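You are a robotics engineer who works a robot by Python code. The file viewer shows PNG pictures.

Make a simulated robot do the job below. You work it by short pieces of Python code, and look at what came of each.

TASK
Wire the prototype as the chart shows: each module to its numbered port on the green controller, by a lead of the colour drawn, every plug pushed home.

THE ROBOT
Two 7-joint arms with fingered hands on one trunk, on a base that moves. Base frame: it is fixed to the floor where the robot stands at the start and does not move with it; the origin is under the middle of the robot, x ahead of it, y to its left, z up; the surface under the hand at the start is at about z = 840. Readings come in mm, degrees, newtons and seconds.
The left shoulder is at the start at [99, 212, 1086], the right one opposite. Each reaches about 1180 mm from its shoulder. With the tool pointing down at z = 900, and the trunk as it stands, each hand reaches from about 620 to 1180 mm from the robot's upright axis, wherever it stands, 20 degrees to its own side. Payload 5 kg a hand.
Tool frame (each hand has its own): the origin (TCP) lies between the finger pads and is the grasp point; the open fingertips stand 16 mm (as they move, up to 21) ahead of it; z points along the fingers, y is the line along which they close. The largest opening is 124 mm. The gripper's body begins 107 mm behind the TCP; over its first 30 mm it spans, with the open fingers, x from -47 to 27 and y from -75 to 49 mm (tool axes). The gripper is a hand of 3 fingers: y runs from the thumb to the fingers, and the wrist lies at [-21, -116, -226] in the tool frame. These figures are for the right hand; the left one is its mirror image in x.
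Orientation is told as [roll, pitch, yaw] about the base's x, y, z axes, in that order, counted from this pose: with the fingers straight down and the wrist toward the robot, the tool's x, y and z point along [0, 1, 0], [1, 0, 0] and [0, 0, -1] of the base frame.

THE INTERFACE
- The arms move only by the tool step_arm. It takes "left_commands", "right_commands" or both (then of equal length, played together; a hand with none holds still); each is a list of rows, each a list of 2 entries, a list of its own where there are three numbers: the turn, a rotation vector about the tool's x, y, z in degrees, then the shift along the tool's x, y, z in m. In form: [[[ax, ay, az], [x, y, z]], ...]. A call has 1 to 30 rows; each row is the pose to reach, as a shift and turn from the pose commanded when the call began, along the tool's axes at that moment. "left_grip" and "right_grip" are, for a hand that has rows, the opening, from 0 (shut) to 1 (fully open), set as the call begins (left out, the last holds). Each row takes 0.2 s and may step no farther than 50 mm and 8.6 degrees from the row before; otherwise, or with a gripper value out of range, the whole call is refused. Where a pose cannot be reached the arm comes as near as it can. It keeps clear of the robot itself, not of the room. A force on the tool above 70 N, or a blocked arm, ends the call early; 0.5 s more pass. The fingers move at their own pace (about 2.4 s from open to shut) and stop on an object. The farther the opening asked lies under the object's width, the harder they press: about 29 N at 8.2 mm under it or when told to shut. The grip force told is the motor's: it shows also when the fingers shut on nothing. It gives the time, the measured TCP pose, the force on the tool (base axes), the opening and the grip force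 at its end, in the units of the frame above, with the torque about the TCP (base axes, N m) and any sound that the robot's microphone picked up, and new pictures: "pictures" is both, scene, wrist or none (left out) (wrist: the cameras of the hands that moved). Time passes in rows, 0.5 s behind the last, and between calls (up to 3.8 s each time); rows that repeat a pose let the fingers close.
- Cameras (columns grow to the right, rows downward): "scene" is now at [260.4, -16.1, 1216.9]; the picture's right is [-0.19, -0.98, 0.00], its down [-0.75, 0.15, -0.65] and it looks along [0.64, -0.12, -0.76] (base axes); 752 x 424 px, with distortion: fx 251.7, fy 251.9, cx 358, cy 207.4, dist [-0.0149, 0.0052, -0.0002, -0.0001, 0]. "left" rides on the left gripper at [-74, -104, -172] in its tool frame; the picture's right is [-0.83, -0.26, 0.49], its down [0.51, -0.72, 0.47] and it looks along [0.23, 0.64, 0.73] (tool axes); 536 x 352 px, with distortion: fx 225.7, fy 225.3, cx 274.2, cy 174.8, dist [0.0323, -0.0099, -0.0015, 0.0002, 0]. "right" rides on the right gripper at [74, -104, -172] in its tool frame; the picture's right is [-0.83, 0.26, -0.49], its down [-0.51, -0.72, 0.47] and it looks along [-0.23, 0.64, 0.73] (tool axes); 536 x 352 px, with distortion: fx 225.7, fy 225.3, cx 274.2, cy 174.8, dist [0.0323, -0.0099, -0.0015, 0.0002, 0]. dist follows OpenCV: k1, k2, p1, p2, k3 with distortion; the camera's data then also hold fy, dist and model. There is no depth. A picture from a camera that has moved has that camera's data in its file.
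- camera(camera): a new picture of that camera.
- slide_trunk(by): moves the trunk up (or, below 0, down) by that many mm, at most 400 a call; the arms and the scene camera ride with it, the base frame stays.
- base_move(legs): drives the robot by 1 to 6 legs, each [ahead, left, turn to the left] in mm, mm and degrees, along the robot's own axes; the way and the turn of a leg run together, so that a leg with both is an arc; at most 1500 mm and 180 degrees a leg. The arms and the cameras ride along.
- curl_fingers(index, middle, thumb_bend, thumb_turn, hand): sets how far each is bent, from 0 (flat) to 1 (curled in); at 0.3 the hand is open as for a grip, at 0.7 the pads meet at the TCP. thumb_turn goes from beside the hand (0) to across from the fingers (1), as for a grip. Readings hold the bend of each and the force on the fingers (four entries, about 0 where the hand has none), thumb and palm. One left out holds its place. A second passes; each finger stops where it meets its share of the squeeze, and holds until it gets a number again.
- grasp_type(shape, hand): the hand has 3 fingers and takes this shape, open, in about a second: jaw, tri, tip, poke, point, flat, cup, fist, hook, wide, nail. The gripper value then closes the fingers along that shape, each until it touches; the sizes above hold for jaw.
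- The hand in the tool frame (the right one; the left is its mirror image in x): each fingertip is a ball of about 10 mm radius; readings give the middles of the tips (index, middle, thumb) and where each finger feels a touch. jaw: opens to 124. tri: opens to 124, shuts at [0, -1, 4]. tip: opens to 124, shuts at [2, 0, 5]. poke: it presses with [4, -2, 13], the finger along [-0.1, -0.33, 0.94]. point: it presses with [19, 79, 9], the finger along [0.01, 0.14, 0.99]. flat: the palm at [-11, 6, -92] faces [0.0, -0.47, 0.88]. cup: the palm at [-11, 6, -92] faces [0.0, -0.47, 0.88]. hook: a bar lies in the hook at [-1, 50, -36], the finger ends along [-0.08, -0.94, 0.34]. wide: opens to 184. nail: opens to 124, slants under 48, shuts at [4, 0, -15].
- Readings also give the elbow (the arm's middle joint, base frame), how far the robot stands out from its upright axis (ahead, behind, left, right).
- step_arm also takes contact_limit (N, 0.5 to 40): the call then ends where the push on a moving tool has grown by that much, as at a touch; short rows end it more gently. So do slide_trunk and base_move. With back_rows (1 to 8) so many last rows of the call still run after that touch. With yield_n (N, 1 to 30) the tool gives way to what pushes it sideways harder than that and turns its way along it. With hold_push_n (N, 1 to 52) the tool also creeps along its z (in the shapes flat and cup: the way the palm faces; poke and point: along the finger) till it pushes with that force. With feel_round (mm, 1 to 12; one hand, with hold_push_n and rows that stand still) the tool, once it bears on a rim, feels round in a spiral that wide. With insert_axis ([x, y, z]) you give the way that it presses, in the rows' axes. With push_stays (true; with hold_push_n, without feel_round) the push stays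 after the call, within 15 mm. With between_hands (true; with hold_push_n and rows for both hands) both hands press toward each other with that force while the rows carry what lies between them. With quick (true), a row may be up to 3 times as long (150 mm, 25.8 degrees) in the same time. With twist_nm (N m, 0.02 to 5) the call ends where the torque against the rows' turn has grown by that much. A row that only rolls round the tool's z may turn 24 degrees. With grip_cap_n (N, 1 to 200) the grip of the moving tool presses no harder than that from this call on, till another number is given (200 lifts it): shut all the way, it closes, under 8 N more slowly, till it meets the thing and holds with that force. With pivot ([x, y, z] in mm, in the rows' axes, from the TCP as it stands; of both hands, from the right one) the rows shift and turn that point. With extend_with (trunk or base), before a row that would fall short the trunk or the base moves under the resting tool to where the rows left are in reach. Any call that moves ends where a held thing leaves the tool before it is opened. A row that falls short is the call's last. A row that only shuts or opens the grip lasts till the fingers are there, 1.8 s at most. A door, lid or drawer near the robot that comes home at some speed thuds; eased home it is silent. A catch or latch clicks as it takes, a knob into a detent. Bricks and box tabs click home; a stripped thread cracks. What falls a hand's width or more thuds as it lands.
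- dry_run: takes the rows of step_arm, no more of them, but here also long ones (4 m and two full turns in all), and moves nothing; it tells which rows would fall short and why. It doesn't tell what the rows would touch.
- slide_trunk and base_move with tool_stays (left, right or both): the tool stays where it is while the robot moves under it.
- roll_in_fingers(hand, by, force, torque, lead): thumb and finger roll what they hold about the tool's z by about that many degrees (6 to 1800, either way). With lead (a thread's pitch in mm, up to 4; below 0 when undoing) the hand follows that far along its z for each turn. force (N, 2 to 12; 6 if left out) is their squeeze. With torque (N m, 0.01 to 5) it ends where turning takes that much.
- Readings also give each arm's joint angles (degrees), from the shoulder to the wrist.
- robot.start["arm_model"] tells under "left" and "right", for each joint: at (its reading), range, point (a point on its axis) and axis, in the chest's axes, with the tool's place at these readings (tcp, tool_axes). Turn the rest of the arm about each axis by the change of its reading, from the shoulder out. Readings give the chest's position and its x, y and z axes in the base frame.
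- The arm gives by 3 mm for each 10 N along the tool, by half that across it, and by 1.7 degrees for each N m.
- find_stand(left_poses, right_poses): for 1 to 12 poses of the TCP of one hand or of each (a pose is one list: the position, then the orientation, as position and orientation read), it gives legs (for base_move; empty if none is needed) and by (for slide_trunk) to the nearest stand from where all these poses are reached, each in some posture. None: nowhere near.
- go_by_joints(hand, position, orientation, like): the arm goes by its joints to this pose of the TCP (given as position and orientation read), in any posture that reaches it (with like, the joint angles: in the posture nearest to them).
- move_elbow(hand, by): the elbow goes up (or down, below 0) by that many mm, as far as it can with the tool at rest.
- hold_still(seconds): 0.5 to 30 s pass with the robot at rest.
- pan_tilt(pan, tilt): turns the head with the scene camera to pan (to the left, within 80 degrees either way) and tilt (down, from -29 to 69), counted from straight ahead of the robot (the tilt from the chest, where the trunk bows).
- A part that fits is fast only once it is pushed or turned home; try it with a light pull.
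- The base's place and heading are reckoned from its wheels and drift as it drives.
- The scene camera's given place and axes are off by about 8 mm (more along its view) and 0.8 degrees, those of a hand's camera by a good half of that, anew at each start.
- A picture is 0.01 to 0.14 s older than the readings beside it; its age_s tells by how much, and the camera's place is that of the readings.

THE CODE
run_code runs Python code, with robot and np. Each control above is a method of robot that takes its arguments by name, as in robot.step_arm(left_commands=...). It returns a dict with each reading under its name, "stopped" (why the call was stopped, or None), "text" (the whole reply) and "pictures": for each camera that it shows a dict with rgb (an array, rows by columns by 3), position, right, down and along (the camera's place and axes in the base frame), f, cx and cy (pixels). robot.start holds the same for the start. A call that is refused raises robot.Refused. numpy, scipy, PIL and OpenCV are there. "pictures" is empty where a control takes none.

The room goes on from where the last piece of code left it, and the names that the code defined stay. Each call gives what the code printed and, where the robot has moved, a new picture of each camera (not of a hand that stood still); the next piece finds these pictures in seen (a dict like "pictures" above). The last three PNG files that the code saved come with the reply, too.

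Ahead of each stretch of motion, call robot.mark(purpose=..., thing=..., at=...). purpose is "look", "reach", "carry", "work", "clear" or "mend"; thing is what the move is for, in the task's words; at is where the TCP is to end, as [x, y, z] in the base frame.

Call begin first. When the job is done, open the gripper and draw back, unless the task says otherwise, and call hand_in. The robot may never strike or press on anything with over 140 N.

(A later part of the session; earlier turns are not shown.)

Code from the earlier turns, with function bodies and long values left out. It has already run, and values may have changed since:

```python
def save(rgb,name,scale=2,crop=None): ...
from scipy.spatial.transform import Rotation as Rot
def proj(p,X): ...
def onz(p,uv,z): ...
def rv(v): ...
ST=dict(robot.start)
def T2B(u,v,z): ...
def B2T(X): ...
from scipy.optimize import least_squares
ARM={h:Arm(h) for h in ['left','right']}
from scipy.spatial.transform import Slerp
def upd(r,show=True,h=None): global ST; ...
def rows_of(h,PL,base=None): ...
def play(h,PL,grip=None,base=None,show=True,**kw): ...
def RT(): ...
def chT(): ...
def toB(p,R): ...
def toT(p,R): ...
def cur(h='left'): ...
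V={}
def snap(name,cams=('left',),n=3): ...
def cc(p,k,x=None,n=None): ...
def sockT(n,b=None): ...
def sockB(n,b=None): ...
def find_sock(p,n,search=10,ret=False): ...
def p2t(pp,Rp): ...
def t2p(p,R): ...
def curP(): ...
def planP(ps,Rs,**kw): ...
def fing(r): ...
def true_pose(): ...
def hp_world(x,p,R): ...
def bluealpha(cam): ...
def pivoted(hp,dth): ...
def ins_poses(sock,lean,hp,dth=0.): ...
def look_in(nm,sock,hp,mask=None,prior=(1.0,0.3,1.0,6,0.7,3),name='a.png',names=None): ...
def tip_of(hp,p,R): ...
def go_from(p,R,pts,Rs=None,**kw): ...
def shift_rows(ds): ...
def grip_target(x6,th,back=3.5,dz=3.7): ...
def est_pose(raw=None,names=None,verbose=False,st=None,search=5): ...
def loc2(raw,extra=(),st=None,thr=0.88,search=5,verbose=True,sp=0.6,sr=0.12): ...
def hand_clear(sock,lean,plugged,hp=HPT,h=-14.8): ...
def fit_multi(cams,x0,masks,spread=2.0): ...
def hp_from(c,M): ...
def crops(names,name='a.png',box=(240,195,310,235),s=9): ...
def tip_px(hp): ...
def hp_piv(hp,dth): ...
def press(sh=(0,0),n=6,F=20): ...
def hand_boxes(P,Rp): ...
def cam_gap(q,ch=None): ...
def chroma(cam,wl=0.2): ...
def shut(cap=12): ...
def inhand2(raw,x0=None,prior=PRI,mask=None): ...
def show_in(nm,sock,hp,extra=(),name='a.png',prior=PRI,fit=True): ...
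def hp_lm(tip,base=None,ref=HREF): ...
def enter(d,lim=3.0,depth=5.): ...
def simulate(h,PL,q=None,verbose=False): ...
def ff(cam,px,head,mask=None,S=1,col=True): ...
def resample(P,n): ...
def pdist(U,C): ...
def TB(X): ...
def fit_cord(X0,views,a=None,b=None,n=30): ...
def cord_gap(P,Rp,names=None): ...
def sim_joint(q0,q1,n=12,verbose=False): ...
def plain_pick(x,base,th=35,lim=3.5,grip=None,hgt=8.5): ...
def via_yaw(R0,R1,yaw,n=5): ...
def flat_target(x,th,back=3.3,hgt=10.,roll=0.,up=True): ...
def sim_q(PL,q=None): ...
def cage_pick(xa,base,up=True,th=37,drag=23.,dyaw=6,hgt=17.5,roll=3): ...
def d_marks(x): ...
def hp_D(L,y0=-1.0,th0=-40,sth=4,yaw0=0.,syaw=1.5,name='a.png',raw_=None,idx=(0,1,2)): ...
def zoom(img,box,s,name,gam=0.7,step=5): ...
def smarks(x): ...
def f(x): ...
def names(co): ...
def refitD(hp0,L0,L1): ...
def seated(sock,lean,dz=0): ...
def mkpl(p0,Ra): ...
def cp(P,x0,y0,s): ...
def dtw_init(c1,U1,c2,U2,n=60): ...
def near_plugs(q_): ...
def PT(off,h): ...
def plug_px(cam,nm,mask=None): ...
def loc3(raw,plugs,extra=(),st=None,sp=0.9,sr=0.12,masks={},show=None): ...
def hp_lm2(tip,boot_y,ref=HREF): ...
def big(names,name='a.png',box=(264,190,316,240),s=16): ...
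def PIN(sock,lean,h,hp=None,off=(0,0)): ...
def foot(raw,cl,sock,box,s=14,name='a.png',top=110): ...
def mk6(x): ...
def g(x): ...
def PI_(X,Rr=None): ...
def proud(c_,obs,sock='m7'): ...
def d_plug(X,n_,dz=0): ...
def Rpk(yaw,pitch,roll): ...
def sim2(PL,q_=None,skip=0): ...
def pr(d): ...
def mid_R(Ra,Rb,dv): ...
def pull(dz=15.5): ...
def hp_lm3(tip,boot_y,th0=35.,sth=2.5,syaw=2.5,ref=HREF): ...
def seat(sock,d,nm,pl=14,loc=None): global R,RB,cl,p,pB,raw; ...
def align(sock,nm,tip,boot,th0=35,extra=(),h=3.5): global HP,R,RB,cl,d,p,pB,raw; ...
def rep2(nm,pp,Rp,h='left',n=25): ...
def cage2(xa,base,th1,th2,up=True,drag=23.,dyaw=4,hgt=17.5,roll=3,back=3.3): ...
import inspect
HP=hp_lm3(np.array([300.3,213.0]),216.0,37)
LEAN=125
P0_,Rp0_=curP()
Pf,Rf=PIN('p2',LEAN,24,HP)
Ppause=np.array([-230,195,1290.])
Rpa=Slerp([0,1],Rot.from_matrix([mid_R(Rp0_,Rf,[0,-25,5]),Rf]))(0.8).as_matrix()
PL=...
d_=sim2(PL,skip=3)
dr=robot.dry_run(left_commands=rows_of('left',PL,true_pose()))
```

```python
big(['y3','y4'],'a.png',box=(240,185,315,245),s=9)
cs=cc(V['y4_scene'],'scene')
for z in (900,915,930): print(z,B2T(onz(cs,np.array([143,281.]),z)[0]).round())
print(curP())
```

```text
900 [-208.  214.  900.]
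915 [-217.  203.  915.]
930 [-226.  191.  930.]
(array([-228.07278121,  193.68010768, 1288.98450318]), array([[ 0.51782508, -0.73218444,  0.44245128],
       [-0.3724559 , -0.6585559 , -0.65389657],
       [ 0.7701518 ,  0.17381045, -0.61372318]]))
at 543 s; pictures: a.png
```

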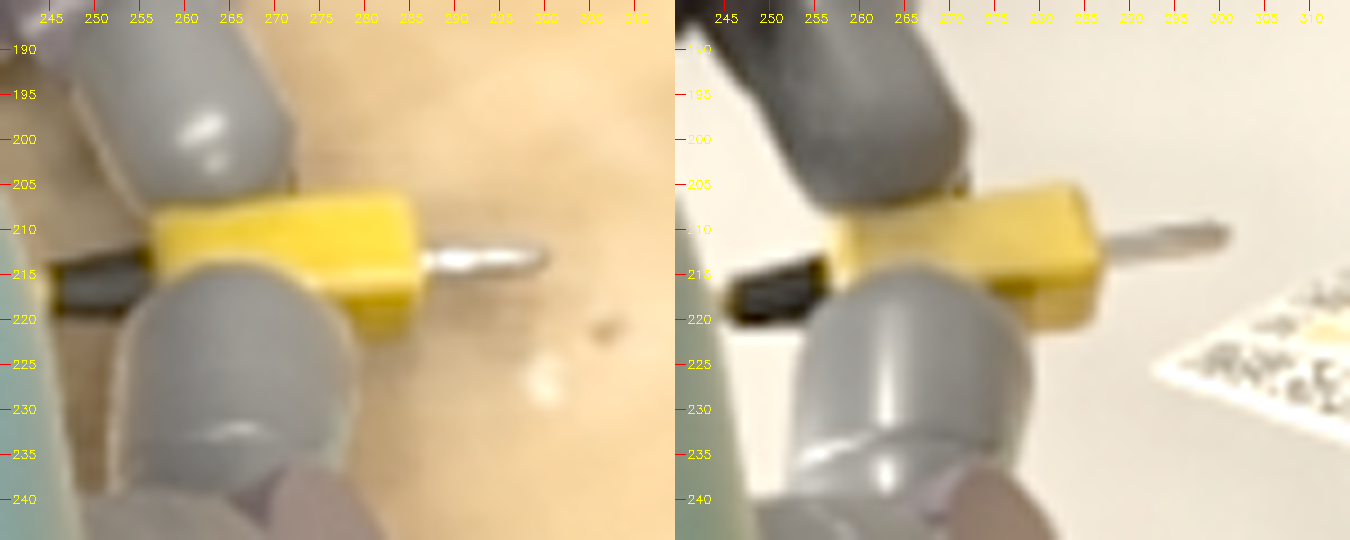

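```python
HP=hp_lm3(np.array([301.2,210.5]),217.5,35)
P0_,Rp0_=curP(); Pf,Rf=PIN('p2',LEAN,26,HP)
PL=planP([P0_,P0_+[0,0,-110],np.array([-165,185,1090]),np.array([-70,150,1050]),Pf+[-8,3,70],Pf],[Rp0_,Rf,Rf],ts=[0,0.5,1],step=34)
d_=sim2(PL); pr(d_); print([t2p(*toT(*x))[0].round().tolist() for x in PL])
Pe,Re=PIN('p2',LEAN,-14.5,HP); d2=sim2(planP([Pf,Pe],[Rf,Re],step=10),d_['q']); pr(d2); print(near_plugs(d2['q']))
dr=robot.dry_run(left_commands=rows_of('left',PL,true_pose())); print(dr['text'][:300])
if dr['text'].startswith('every row'):
    r=play('left',PL,0,base=true_pose(),grip_cap_n=13); fing(r)
    raw=snap('y5',('left','scene','right'),4)
    big(['y5'],'a.png',box=(240,185,330,245),s=11)
    save(V['y5_scene']['rgb'],'b.png',5,(110,100,310,300))
    save(V['y5_right']['rgb'],'c.png',6,(0,120,170,270))
```

```text
lm3 [ 2.1  0.2 -1.5  0.5  1.9] [ -8.   -2.4 -10.9  33.5  -4.8  -3. ]
{'n': 16, 'q': [68.0, 49.0, -25.0, 93.0, 123.0, -90.0, -134.0], 'ez': 941, 'err': 0.0, 'mm': 0, 'jump': 49, 'cam': 79, 'table': 23, 'boxes': 49, 'feat': 116, 'plugs': 24}
[[-228.0, 194.0, 1273.0], [-226.0, 193.0, 1241.0], [-223.0, 193.0, 1210.0], [-216.0, 192.0, 1179.0], [-205.0, 191.0, 1149.0], [-188.0, 188.0, 1123.0], [-166.0, 183.0, 1100.0], [-141.0, 176.0, 1082.0], [-114.0, 166.0, 1069.0], [-87.0, 156.0, 1056.0], [-60.0, 146.0, 1042.0], [-35.0, 135.0, 1026.0], [-17.0, 128.0, 1001.0], [-7.0, 123.0, 971.0], [-3.0, 122.0, 949.0], [-2.0, 121.0, 938.0]]
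{'n': 6, 'q': [65.0, 48.0, -25.0, 92.0, 122.0, -89.0, -137.0], 'ez': 927, 'err': 0.0, 'mm': 25, 'jump': 0, 'cam': 99, 'table': 14, 'boxes': 8, 'feat': 105, 'plugs': 17}
[('p3', 17, 0, [-13, 113, 897, 10])]
left hand would fall short: row 1, 2, 3, 4, 5, 6 (row 1: joint 5 at its end (1 is at the shoulder); short by 16.0 mm and 1.0 degrees; another posture of the arm reaches the last pose; with extend_with the robot looks for a place from which the rows are in reach)
left fingertips at the last pose, as
at 543 s; pictures: scene
```

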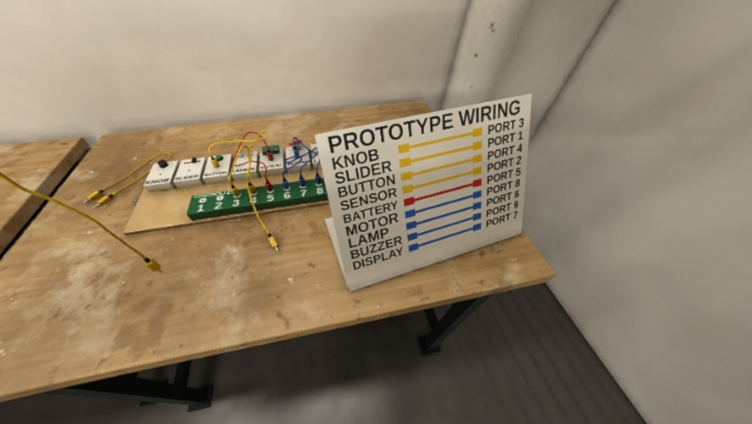

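```python
import itertools
ps=[P0_,P0_+[0,0,-110],np.array([-165,185,1090]),np.array([-70,150,1050]),Pf+[-8,3,70],Pf]
out=[]
for dv in itertools.product((-20,0,20),(-20,0,20),(-20,0,20)):
    Rm=rv(dv)@Rp0_
    PL=planP(ps,[Rp0_,Rm,Rf,Rf],ts=[0,0.22,0.75,1],step=34)
    ch=chT(); q_=np.array(ST['left_joint angles'],float); q5=[]
    for pp,RR in PL:
        q_,e=ARM['left'].ik(*toT(pp,RR),ch,q_,30); q5.append(q_[4])
    out.append((max(q5),dv,len(PL),np.round(q5).tolist(),q_.round().tolist()))
for o in sorted(out)[:8]: print(o)
```

```text
(np.float64(160.41490175572935), (-20, -20, 0), 16, [160.0, 153.0, 150.0, 147.0, 145.0, 143.0, 140.0, 138.0, 135.0, 132.0, 129.0, 125.0, 123.0, 121.0, 120.0, 120.0], [66.0, 45.0, -19.0, 93.0, 120.0, -93.0, -132.0])
(np.float64(160.49467954888547), (-20, 20, 20), 16, [160.0, 154.0, 150.0, 147.0, 145.0, 144.0, 143.0, 141.0, 138.0, 134.0, 130.0, 126.0, 124.0, 122.0, 120.0, 120.0], [66.0, 46.0, -20.0, 93.0, 120.0, -93.0, -132.0])
(np.float64(161.92017765413644), (-20, 0, 0), 16, [162.0, 156.0, 154.0, 153.0, 152.0, 150.0, 146.0, 143.0, 139.0, 135.0, 130.0, 126.0, 124.0, 122.0, 121.0, 121.0], [66.0, 46.0, -21.0, 93.0, 121.0, -92.0, -132.0])
(np.float64(163.01204664582096), (20, -20, 20), 16, [163.0, 159.0, 153.0, 146.0, 138.0, 135.0, 138.0, 140.0, 141.0, 143.0, 144.0, 146.0, 145.0, 144.0, 143.0, 143.0], [91.0, 62.0, -63.0, 93.0, 143.0, -75.0, -148.0])
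(np.float64(163.02111746630806), (0, 0, 0), 16, [163.0, 156.0, 152.0, 149.0, 147.0, 145.0, 143.0, 140.0, 137.0, 134.0, 131.0, 128.0, 126.0, 124.0, 123.0, 122.0], [67.0, 48.0, -24.0, 93.0, 122.0, -90.0, -133.0])
(np.float64(163.21112834618324), (20, 0, 20), 16, [163.0, 159.0, 154.0, 147.0, 138.0, 138.0, 139.0, 141.0, 142.0, 143.0, 144.0, 145.0, 143.0, 142.0, 142.0, 141.0], [89.0, 62.0, -60.0, 93.0, 141.0, -76.0, -147.0])
(np.float64(163.2918193295103), (20, 20, 20), 16, [163.0, 159.0, 154.0, 148.0, 142.0, 140.0, 142.0, 142.0, 143.0, 143.0, 144.0, 144.0, 143.0, 141.0, 141.0, 140.0], [87.0, 62.0, -58.0, 93.0, 140.0, -76.0, -146.0])
(np.float64(163.3630606659933), (20, -20, 0), 16, [163.0, 160.0, 155.0, 149.0, 142.0, 141.0, 141.0, 142.0, 142.0, 143.0, 144.0, 146.0, 144.0, 143.0, 142.0, 142.0], [90.0, 62.0, -62.0, 93.0, 142.0, -75.0, -147.0])
at 543 s; pictures: none, as the robot has not moved
```

```python
rng0=ARM['left'].rng.copy(); ARM['left'].rng=rng0+np.array([[-15,15]]*7)
out=[]
for dv in itertools.product((-20,-10,0,10,20),(-15,0,15),(-15,0,15)):
    Rm=rv(dv)@Rp0_
    PL=planP(ps,[Rp0_,Rm,Rf,Rf],ts=[0,0.22,0.75,1],step=34)
    ch=chT(); q_=np.array(ST['left_joint angles'],float); q5=[]
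    for pp,RR in PL:
        q_,e=ARM['left'].ik(*toT(pp,RR),ch,q_,30); q5.append(q_[4])
    out.append((round(max(q5),1),dv,len(PL),np.round(q5).astype(int).tolist(),q_.round().tolist(),int(ARM['left'].fk(q_,ch)[2][3][2])))
ARM['left'].rng=rng0
for o in sorted(out)[:12]: print(o)
```

```text
(np.float64(163.2), (20, -15, 15), 16, [163, 159, 154, 147, 139, 138, 139, 141, 142, 143, 144, 146, 144, 143, 143, 142], [90.0, 62.0, -62.0, 93.0, 142.0, -75.0, -147.0], 1069)
(np.float64(163.3), (20, 0, 15), 16, [163, 159, 154, 148, 139, 139, 141, 142, 142, 143, 144, 145, 143, 142, 142, 141], [89.0, 62.0, -60.0, 93.0, 141.0, -76.0, -147.0], 1063)
(np.float64(163.4), (20, -15, 0), 16, [163, 160, 155, 149, 142, 141, 142, 142, 143, 143, 144, 145, 144, 143, 142, 142], [89.0, 62.0, -61.0, 93.0, 142.0, -75.0, -147.0], 1066)
(np.float64(163.4), (20, 15, 15), 16, [163, 160, 155, 149, 142, 142, 142, 143, 143, 144, 144, 144, 143, 142, 141, 141], [87.0, 62.0, -58.0, 93.0, 141.0, -76.0, -146.0], 1058)
(np.float64(163.5), (20, 0, 0), 16, [164, 160, 156, 150, 144, 143, 143, 143, 143, 144, 144, 145, 143, 142, 141, 141], [88.0, 62.0, -59.0, 93.0, 141.0, -76.0, -146.0], 1061)
(np.float64(163.6), (20, -15, -15), 16, [164, 160, 156, 150, 144, 143, 143, 143, 143, 143, 144, 145, 143, 142, 142, 141], [89.0, 62.0, -60.0, 93.0, 141.0, -76.0, -147.0], 1063)
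(np.float64(163.7), (20, 15, 0), 16, [164, 161, 157, 152, 147, 146, 145, 145, 144, 144, 144, 144, 142, 141, 141, 140], [87.0, 61.0, -58.0, 93.0, 140.0, -76.0, -146.0], 1055)
(np.float64(163.8), (20, 0, -15), 16, [164, 161, 157, 152, 147, 145, 145, 144, 144, 144, 144, 144, 143, 141, 141, 141], [87.0, 62.0, -58.0, 93.0, 141.0, -76.0, -146.0], 1057)
(np.float64(163.9), (20, 15, -15), 16, [164, 161, 158, 154, 151, 149, 147, 146, 145, 144, 144, 144, 142, 141, 140, 140], [86.0, 61.0, -56.0, 93.0, 140.0, -77.0, -145.0], 1052)
(np.float64(164.0), (10, -15, 15), 16, [164, 162, 159, 155, 150, 149, 149, 148, 148, 147, 147, 146, 145, 144, 143, 143], [92.0, 63.0, -64.0, 93.0, 143.0, -75.0, -148.0], 1075)
(np.float64(164.1), (10, 0, 15), 16, [164, 162, 159, 155, 150, 149, 149, 149, 148, 147, 146, 146, 144, 143, 143, 142], [90.0, 62.0, -62.0, 93.0, 142.0, -75.0, -147.0], 1069)
(np.float64(164.2), (10, -15, 0), 16, [164, 162, 160, 156, 152, 151, 150, 149, 148, 147, 146, 146, 145, 144, 143, 143], [91.0, 63.0, -63.0, 93.0, 143.0, -75.0, -148.0], 1072)
at 543 s; pictures: none, as the robot has not moved
```

```python
Rm=rv((12,-10,12))@Rp0_
PL=planP(ps,[Rp0_,Rm,Rf,Rf],ts=[0,0.2,0.75,1],step=34)
dr=robot.dry_run(left_commands=rows_of('left',PL,true_pose())); print(dr['text'][:300])
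if dr['text'].startswith('every row'):
    r=play('left',PL,0,base=true_pose(),grip_cap_n=13); fing(r)
    raw=snap('y5',('left','scene','right'),4)
    big(['y5'],'a.png',box=(240,185,330,245),s=11)
    save(V['y5_scene']['rgb'],'b.png',5,(110,100,310,300))
    save(V['y5_right']['rgb'],'c.png',6,(0,120,170,270))
```

```text
left hand would fall short: row 1 (row 1: joint 5 at its end (1 is at the shoulder); short by 16.0 mm and 2.0 degrees; another posture of the arm reaches the last pose; with extend_with the robot looks for a place from which the rows are in reach)
left fingertips at the last pose, as now bent (base
at 543 s; pictures: scene
```

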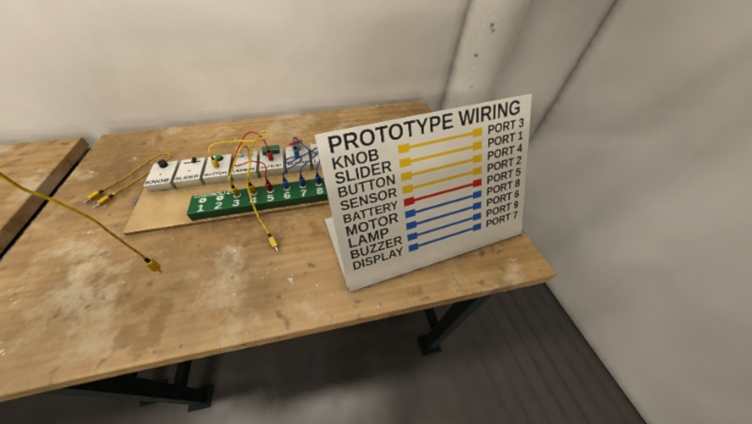

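```python
Rm=rv((16,-10,12))@Rp0_
PL=planP(ps,[Rp0_,Rm,Rf,Rf],ts=[0,0.17,0.75,1],step=34,e0=False)
dr=robot.dry_run(left_commands=rows_of('left',PL,true_pose())); print(dr['text'][:300])
if dr['text'].startswith('every row'):
    r=play('left',PL,0,base=true_pose(),grip_cap_n=13); fing(r)
    raw=snap('y5',('left','scene','right'),4)
    big(['y5'],'a.png',box=(240,185,330,245),s=11)
    save(V['y5_scene']['rgb'],'b.png',5,(110,100,310,300))
    save(V['y5_right']['rgb'],'c.png',6,(0,120,170,270))
```

```text
every row is in reach
left fingertips at the last pose, as now bent (base frame): [[821.0, -118.0, 937.0], [831.0, -78.0, 982.0], [848.0, -111.0, 939.0]]
left t 546.3 p [837.7, -129.1, 931.2] o [56.6, -4.8, -165.8] F [0.5, -0.9, 0.5] w 6.2 g 5.9 q [89.7, 62.2, -62.3, 93.2, 142.2, -75.1, -147.7] elb [582.7, 365.5, 1067.9]
  | left joints allow a turn about the tool's z of: [50.0, -140.0]
   tips [[-5.6, 11.4, -14.7], [13.5, -3.1, -70.5], [-2.9, -15.2, -16.9]] ff [6.3, 0.1, 0.1, 0.0, 6.2, 0.0] T [-0.02, 0.0, 0.03] {'left_touch': [[-4.3, 5.8, -14.5], None, [-4.5, -7.5, -15.9]]}
at 546 s; pictures: scene, left, a.png, b.png, c.png
```

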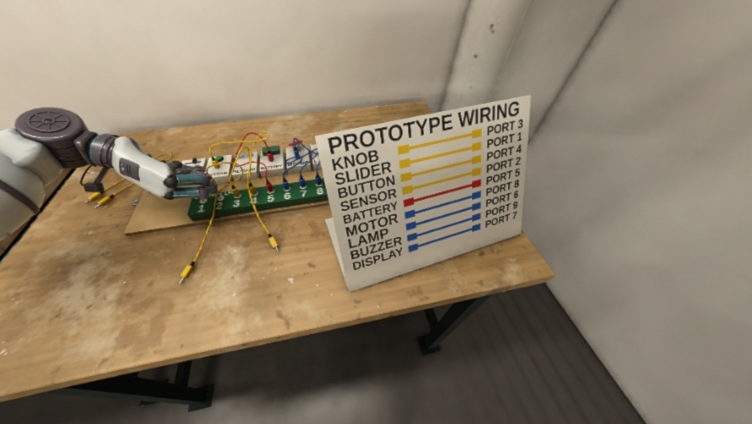

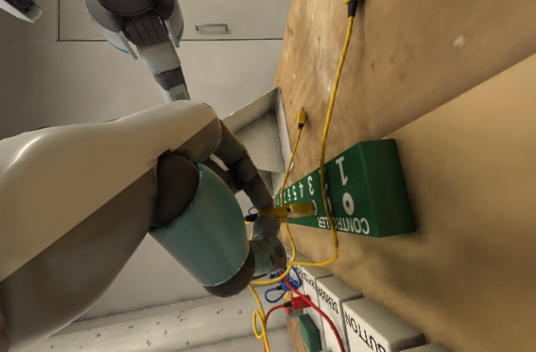

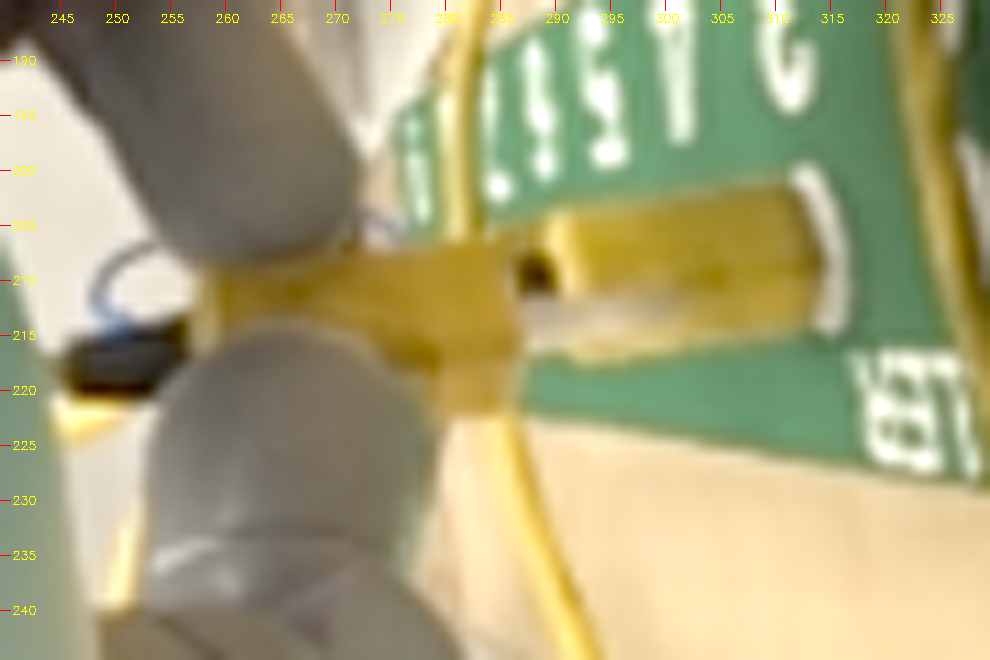

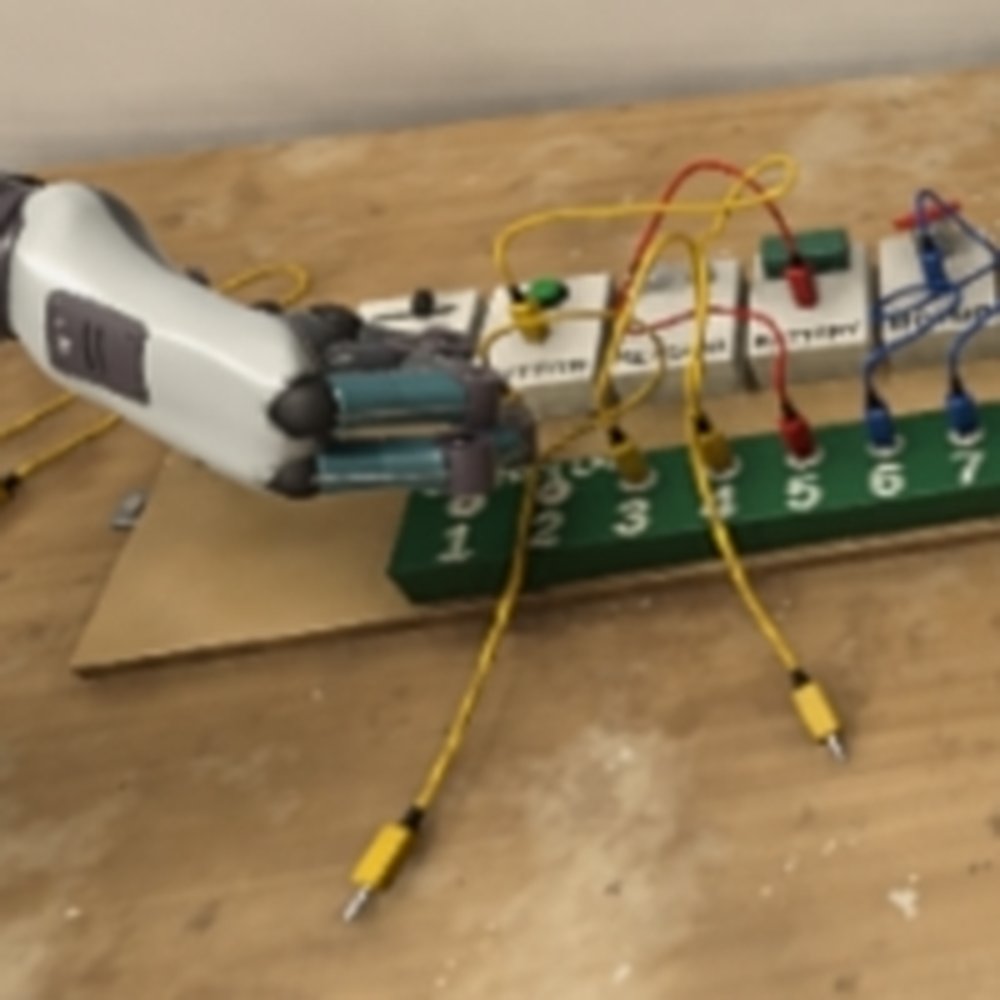

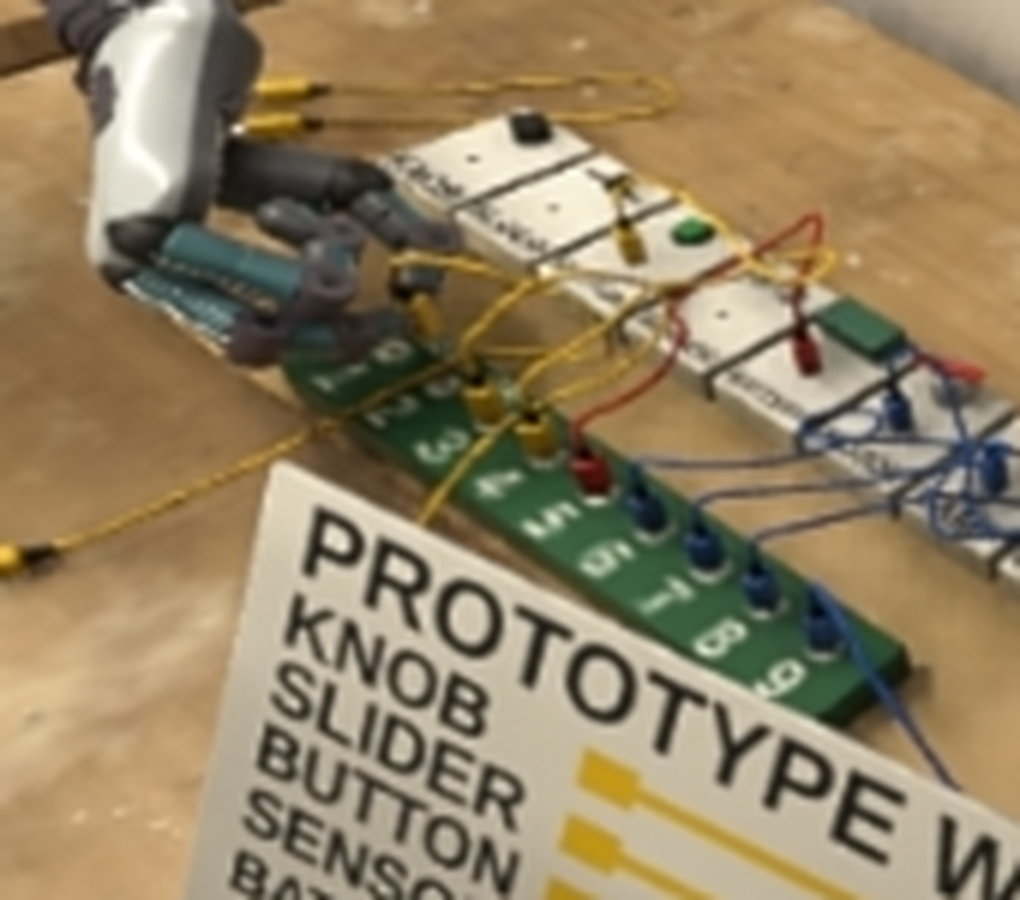

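```python
pB,RB,cl=loc2(raw); p,R=toT(pB,RB)
foot(raw,cl,'p2',(290,170,360,250),s=8,name='a.png',top=150)
cs=cc(V['y5_scene'],'scene'); cr_=cc(V['y5_right'],'right')
foot(V['y5_scene'],cs,'p2',(195,175,245,225),s=12,name='b.png',top=200)
foot(V['y5_right'],cr_,'p2',(48,160,98,205),s=12,name='c.png',top=200)
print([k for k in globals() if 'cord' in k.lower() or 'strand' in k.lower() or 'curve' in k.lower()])
```

```text
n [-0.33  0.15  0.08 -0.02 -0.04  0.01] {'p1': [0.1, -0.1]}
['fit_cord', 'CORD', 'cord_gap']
at 546 s; pictures: a.png, b.png, c.png
```

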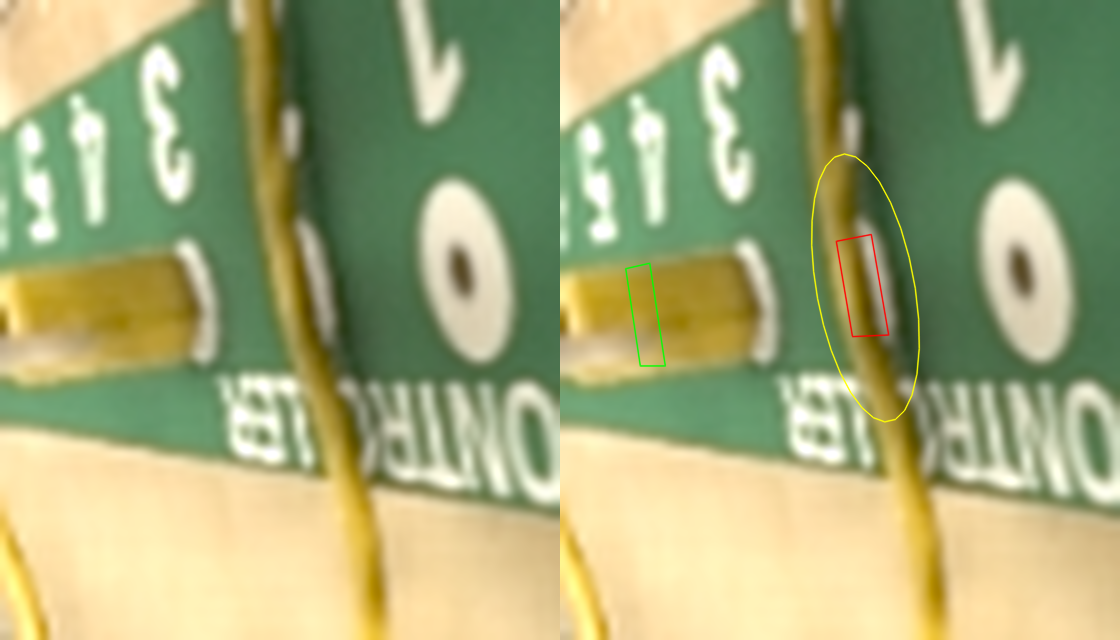

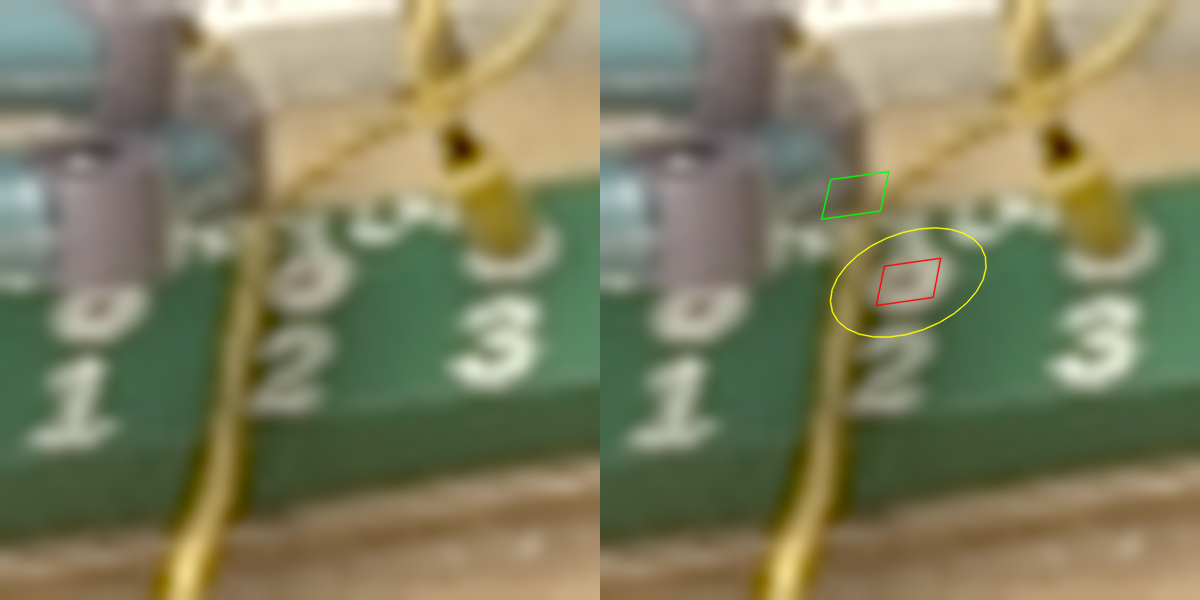

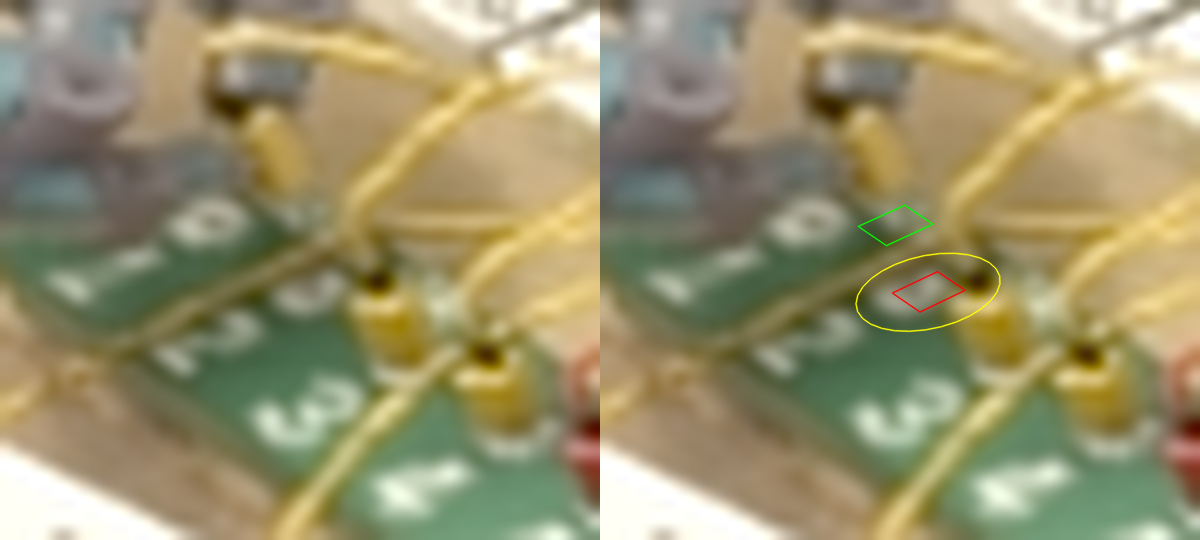

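```python
def px(box,s,pts): return np.array([[box[0]+(x+0.5)/s-0.5,box[1]+(y+0.5)/s-0.5] for x,y in pts])
def dpoly(uv,L):
    best=1e9
    for a,b in zip(L[:-1],L[1:]):
        t=np.clip((uv-a)@(b-a)/((b-a)@(b-a)),0,1); dd=uv-(a+t*(b-a)); n_=np.linalg.norm(dd)
        if n_<abs(best): best=n_*np.sign((b-a)[0]*dd[1]-(b-a)[1]*dd[0])
    return best
def strand(views,u,v0,z0):
    f=lambda x:[dpoly(proj(c,[T2B(u,x[0],x[1])])[0],L)*w for c,L,w in views]
    s=least_squares(f,[v0,z0]); return s.x.round(1),np.round(s.fun,1)
Ll=px((290,170),8,[(260,0),(264,110),(272,200),(292,290),(325,390),(355,480),(372,600)])
Ls=px((195,175),12,[(290,190),(260,230),(245,300),(232,400),(215,490),(185,570)])
Lr=px((48,160),12,[(400,222),(330,243),(250,285),(180,322),(110,355)])
# socket offsets of the two far cameras
for u in (-35,-20,-10,0,10,20): print(u,strand([(cl,Ll,3),(cs,Ls,1),(cr_,Lr,1)],u,128,886))
print(sockT('p2'))
```

```text
-35 (array([119.5, 877.8]), array([ 6.4, -4.7, -3.4]))
-20 (array([128.9, 883. ]), array([ 0. ,  0.1, -0.2]))
-10 (array([129. , 883.8]), array([ 0. ,  0.1, -0.1]))
0 (array([129.5, 883.6]), array([ 0. ,  0.1, -0.2]))
10 (array([130.4, 882.3]), array([ 0. ,  0.2, -0.4]))
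20 (array([129.9, 880.5]), array([ 0. ,  0.3, -0.4]))
[  0.         120.         878.83679706]
at 546 s; pictures: none, as the robot has not moved
```

```python
HP=hp_lm3(np.array([301.3,212.7]),217.3,34,sth=4)
pB,RB,cl=loc2(raw); p,R=toT(pB,RB)
d=tip_of(HP,p,R)-sockT('p2'); print(d.round(1),hp_world(HP,p,R)[1][:,0].round(3))
P,Rp=PIN('p2',LEAN,4.5,HP); P0_,Rp0_=t2p(p,R); print((P-P0_).round(1),np.degrees(Rot.from_matrix(Rp@Rp0_.T).as_rotvec()).round(1))
r=play('left',planP([P0_,P+[0,-2.5,8],P],[Rp0_,Rp],step=10),0,base=(pB,RB),grip_cap_n=16); fing(r)
raw=snap('y6',('left','scene','right'),4); pB,RB,cl=loc2(raw); p,R=toT(pB,RB)
d=tip_of(HP,p,R)-sockT('p2'); print(d.round(1),hp_world(HP,p,R)[1][:,0].round(3),'hole px',proj(cl,[sockB('p2')]).round(1))
big(['y6'],'a.png',box=(245,180,330,245),s=12)
cs=cc(V['y6_scene'],'scene'); cr_=cc(V['y6_right'],'right')
foot(V['y6_scene'],cs,'p2',(195,175,245,225),s=12,name='b.png',top=200)
foot(V['y6_right'],cr_,'p2',(48,160,98,205),s=12,name='c.png',top=200)
```

```text
lm3 [ 1.9 -0.  -0.3 -0.1 -0.4] [ -7.6  -2.9 -10.8  34.7  -7.1  -3. ]
n [-0.33  0.15  0.08 -0.02 -0.04  0.01] {'p1': [0.1, -0.1]}
[ 3.3  0.1 24.7] [ 0.046  0.003 -0.999]
[ -1.8   0.  -20. ] [-0.2  2.6 -0.2]
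left t 547.4 p [835.6, -129.3, 913.2] o [55.3, -7.0, -165.5] F [0.1, 0.0, 0.0] w 5.9 g 7.3 q [88.5, 61.3, -62.5, 91.9, 142.3, -75.8, -147.1] elb [584.3, 358.3, 1060.2]
  | left joints allow a turn about the tool's z of: [50.0, -140.0]
   tips [[-5.6, 11.4, -14.7], [13.5, -3.1, -70.5], [-2.9, -15.2, -16.9]] ff [6.4, 0.0, 0.0, 0.0, 6.4, 0.0] T [0.02, 0.03, -0.02] {'left_touch': [[-4.6, 5.2, -13.4], None, [-3.7, -7.4, -15.4]]}
no sockets
[-1.5 -0.7  5.6] [-0.     0.003 -1.   ] hole px [[307.9 213.8]]
at 547 s; pictures: scene, left, a.png, b.png, c.png
```

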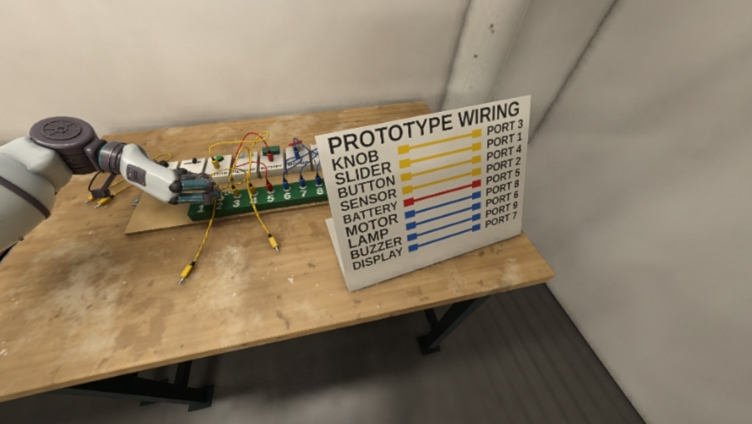

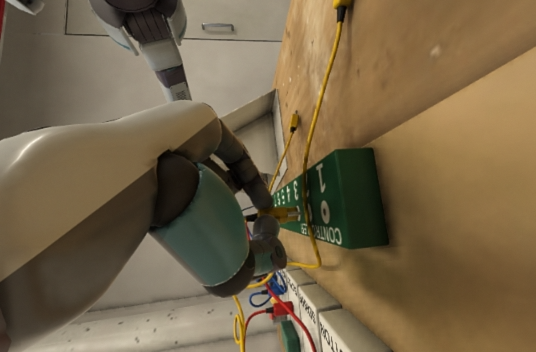

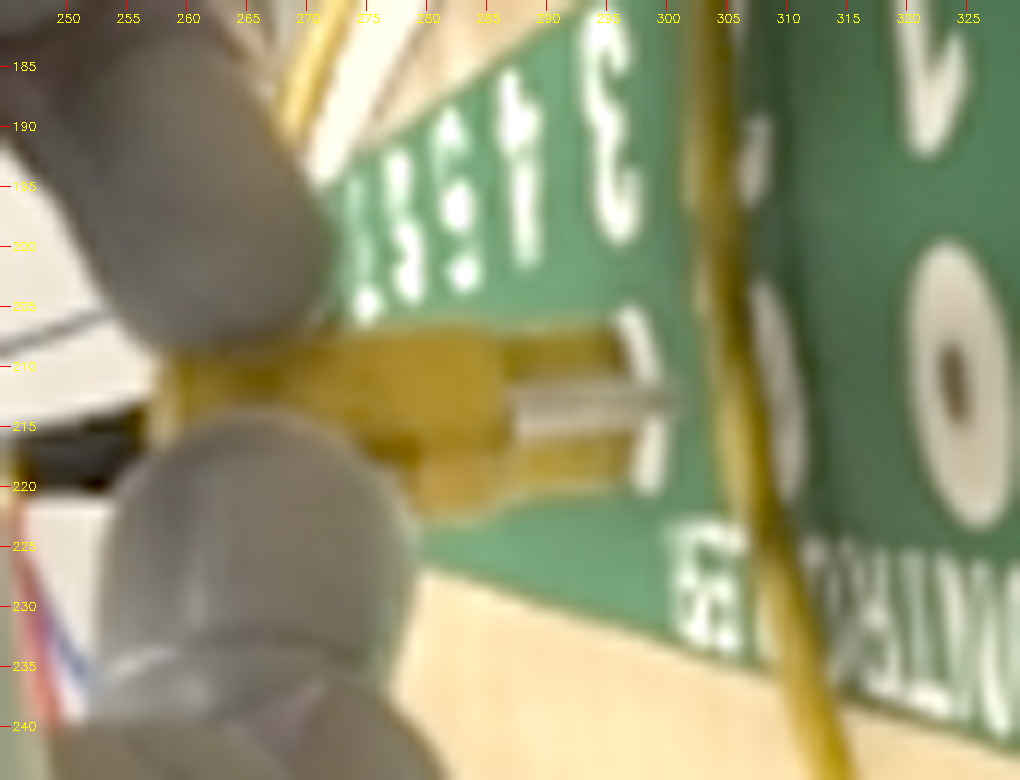

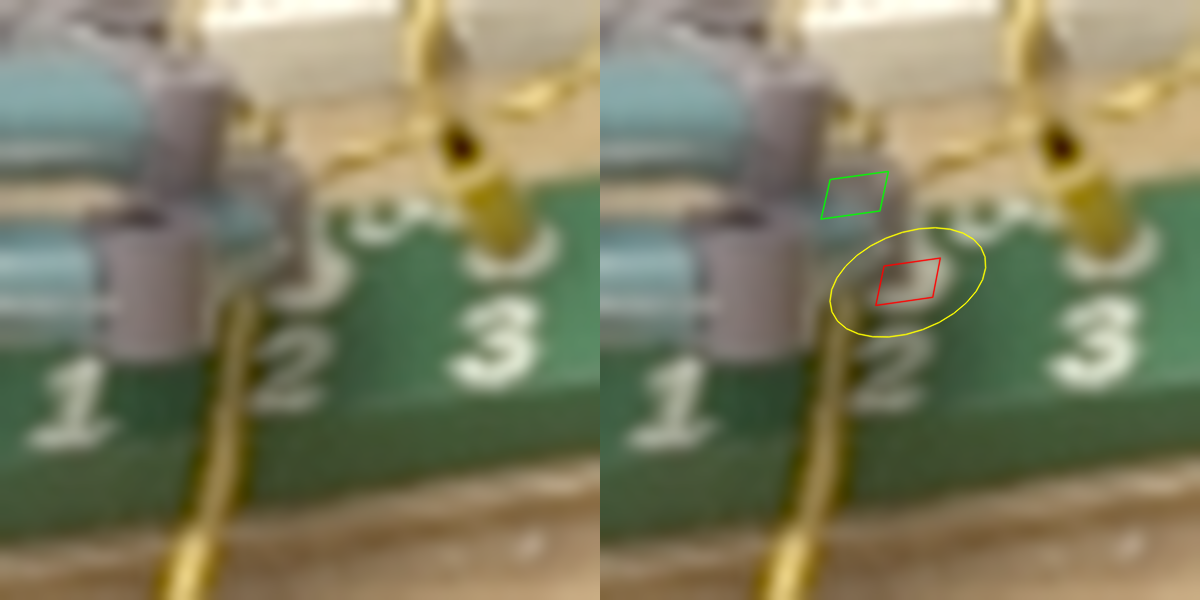

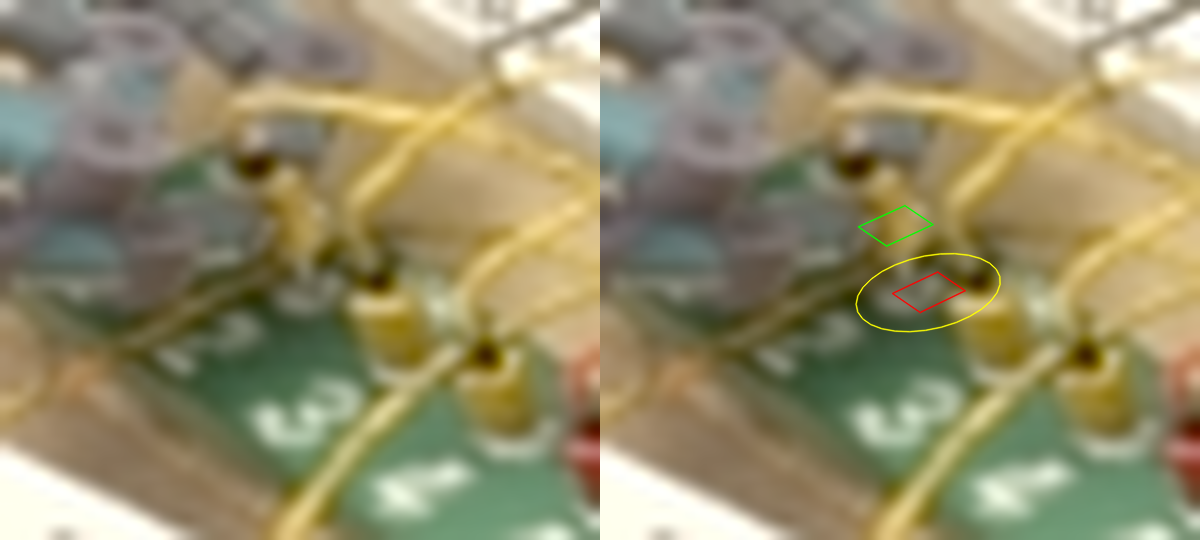

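```python
HP=hp_lm3(np.array([301.4,212.9]),217.4,34,sth=4)
pB,RB,cl=loc2(raw,extra=[('p1',np.array([324.1,211.0]))]); p,R=toT(pB,RB)
d=tip_of(HP,p,R)-sockT('p2'); print(d.round(1),hp_world(HP,p,R)[1][:,0].round(3),'hole px',proj(cl,[sockB('p2')]).round(1))
print(find_sock(cl,'p1',5))
Ll=px((245,180),12,[(708,0),(712,150),(718,280),(740,420),(765,540),(800,660),(835,780)])
Ls=px((195,175),12,[(245,300),(232,400),(215,490),(185,570)])
Lr=px((48,160),12,[(270,272),(180,322),(110,355)])
for u in (-20,-10,-5): print(u,strand([(cl,Ll,3),(cs,Ls,1),(cr_,Lr,1)],u,128,886))
foot(raw,cl,'p2',(285,190,335,235),s=12,name='a.png',top=150)
```

```text
lm3 [ 2.  -0.1 -0.2 -0.2 -0.4] [ -7.6  -3.  -10.7  34.8  -7.2  -3. ]
n [-0.17  1.19 -0.11 -0.11 -0.02  0.02] {'p1': [0.1, -0.4]}
[ 0.3 -0.9  5.9] [ 0.002  0.001 -1.   ] hole px [[308.1 212. ]]
(array([324.38627599, 211.00759162]), np.float32(0.92123896), array([-0.25080842,  0.80520058]))
-20 (array([128.9, 883. ]), array([ 0. ,  0.1, -0.2]))
-10 (array([129.2, 883.7]), array([ 0. ,  0.2, -0.3]))
-5 (array([129.8, 883.9]), array([-0.1,  0.9, -0.5]))
at 547 s; pictures: a.png
```

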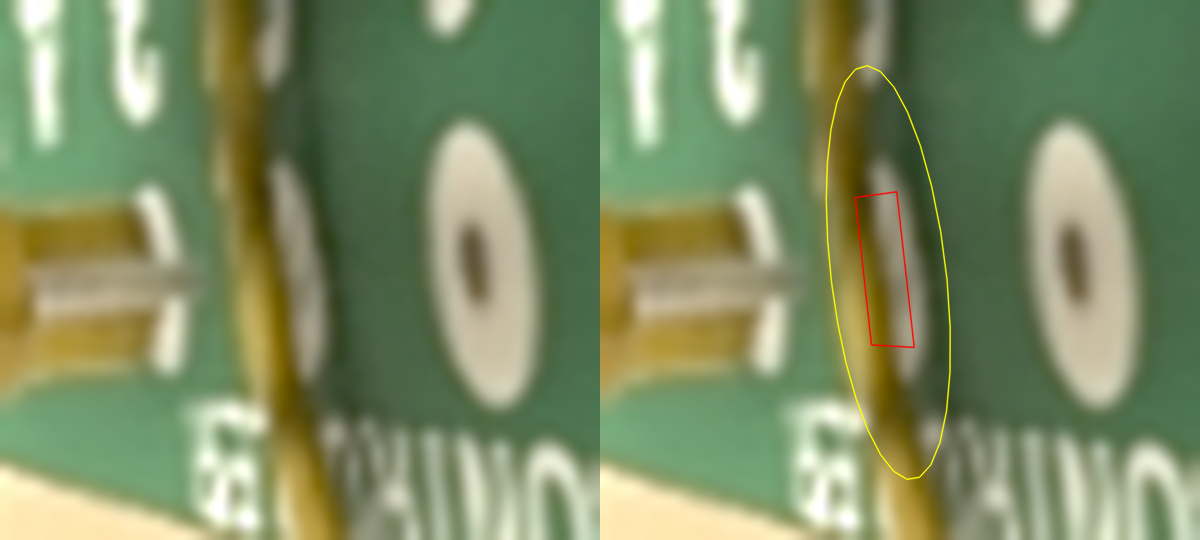

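```python
robot.mark(purpose='work',thing='brush the cord off port 2, then plug in',at=[float(v) for v in np.array(ST['left_position'])+[0,0,-20]])
rowsT=[[-d[0],-d[1]+3,2.2-d[2]],[-d[0]+1,-d[1]+13,2.2-d[2]],[-d[0]+1,-d[1]+21,2.2-d[2]],[-d[0]+1,-d[1]+22,2.4-d[2]],[-d[0],-d[1]+8,3.0-d[2]],[-d[0],-d[1],3.5-d[2]]]
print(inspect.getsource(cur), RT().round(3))
r=robot.step_arm(left_commands=shift_rows([RT()@np.array(x) for x in rowsT])); upd(r,True,'left'); fing(r)
raw=snap('y7',('left','scene','right'),4); pB,RB,cl=loc2(raw); p,R=toT(pB,RB)
d=tip_of(HP,p,R)-sockT('p2'); print(d.round(1),hp_world(HP,p,R)[1][:,0].round(3),'hole px',proj(cl,[sockB('p2'),sockB('p1')]).round(1),find_sock(cl,'p1',5))
big(['y7'],'a.png',box=(255,185,335,240),s=13)
cs=cc(V['y7_scene'],'scene'); cr_=cc(V['y7_right'],'right')
foot(V['y7_scene'],cs,'p2',(195,175,245,225),s=12,name='b.png',top=200)
foot(V['y7_right'],cr_,'p2',(48,160,98,205),s=12,name='c.png',top=200)
```

```text
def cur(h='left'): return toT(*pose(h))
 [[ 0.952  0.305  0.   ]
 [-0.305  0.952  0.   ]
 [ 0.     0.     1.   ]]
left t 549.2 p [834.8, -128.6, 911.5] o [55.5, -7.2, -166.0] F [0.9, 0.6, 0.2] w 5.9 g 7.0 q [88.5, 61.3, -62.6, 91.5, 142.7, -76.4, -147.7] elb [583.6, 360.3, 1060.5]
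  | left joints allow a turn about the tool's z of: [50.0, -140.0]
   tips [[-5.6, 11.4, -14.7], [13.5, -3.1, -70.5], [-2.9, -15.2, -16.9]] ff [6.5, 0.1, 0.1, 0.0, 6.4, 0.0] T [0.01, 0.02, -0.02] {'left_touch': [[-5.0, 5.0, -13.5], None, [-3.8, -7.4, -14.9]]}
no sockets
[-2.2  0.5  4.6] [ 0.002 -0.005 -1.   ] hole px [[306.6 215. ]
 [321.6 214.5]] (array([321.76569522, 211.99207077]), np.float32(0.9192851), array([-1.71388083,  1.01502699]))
at 549 s; pictures: scene, a.png, b.png, c.png
```

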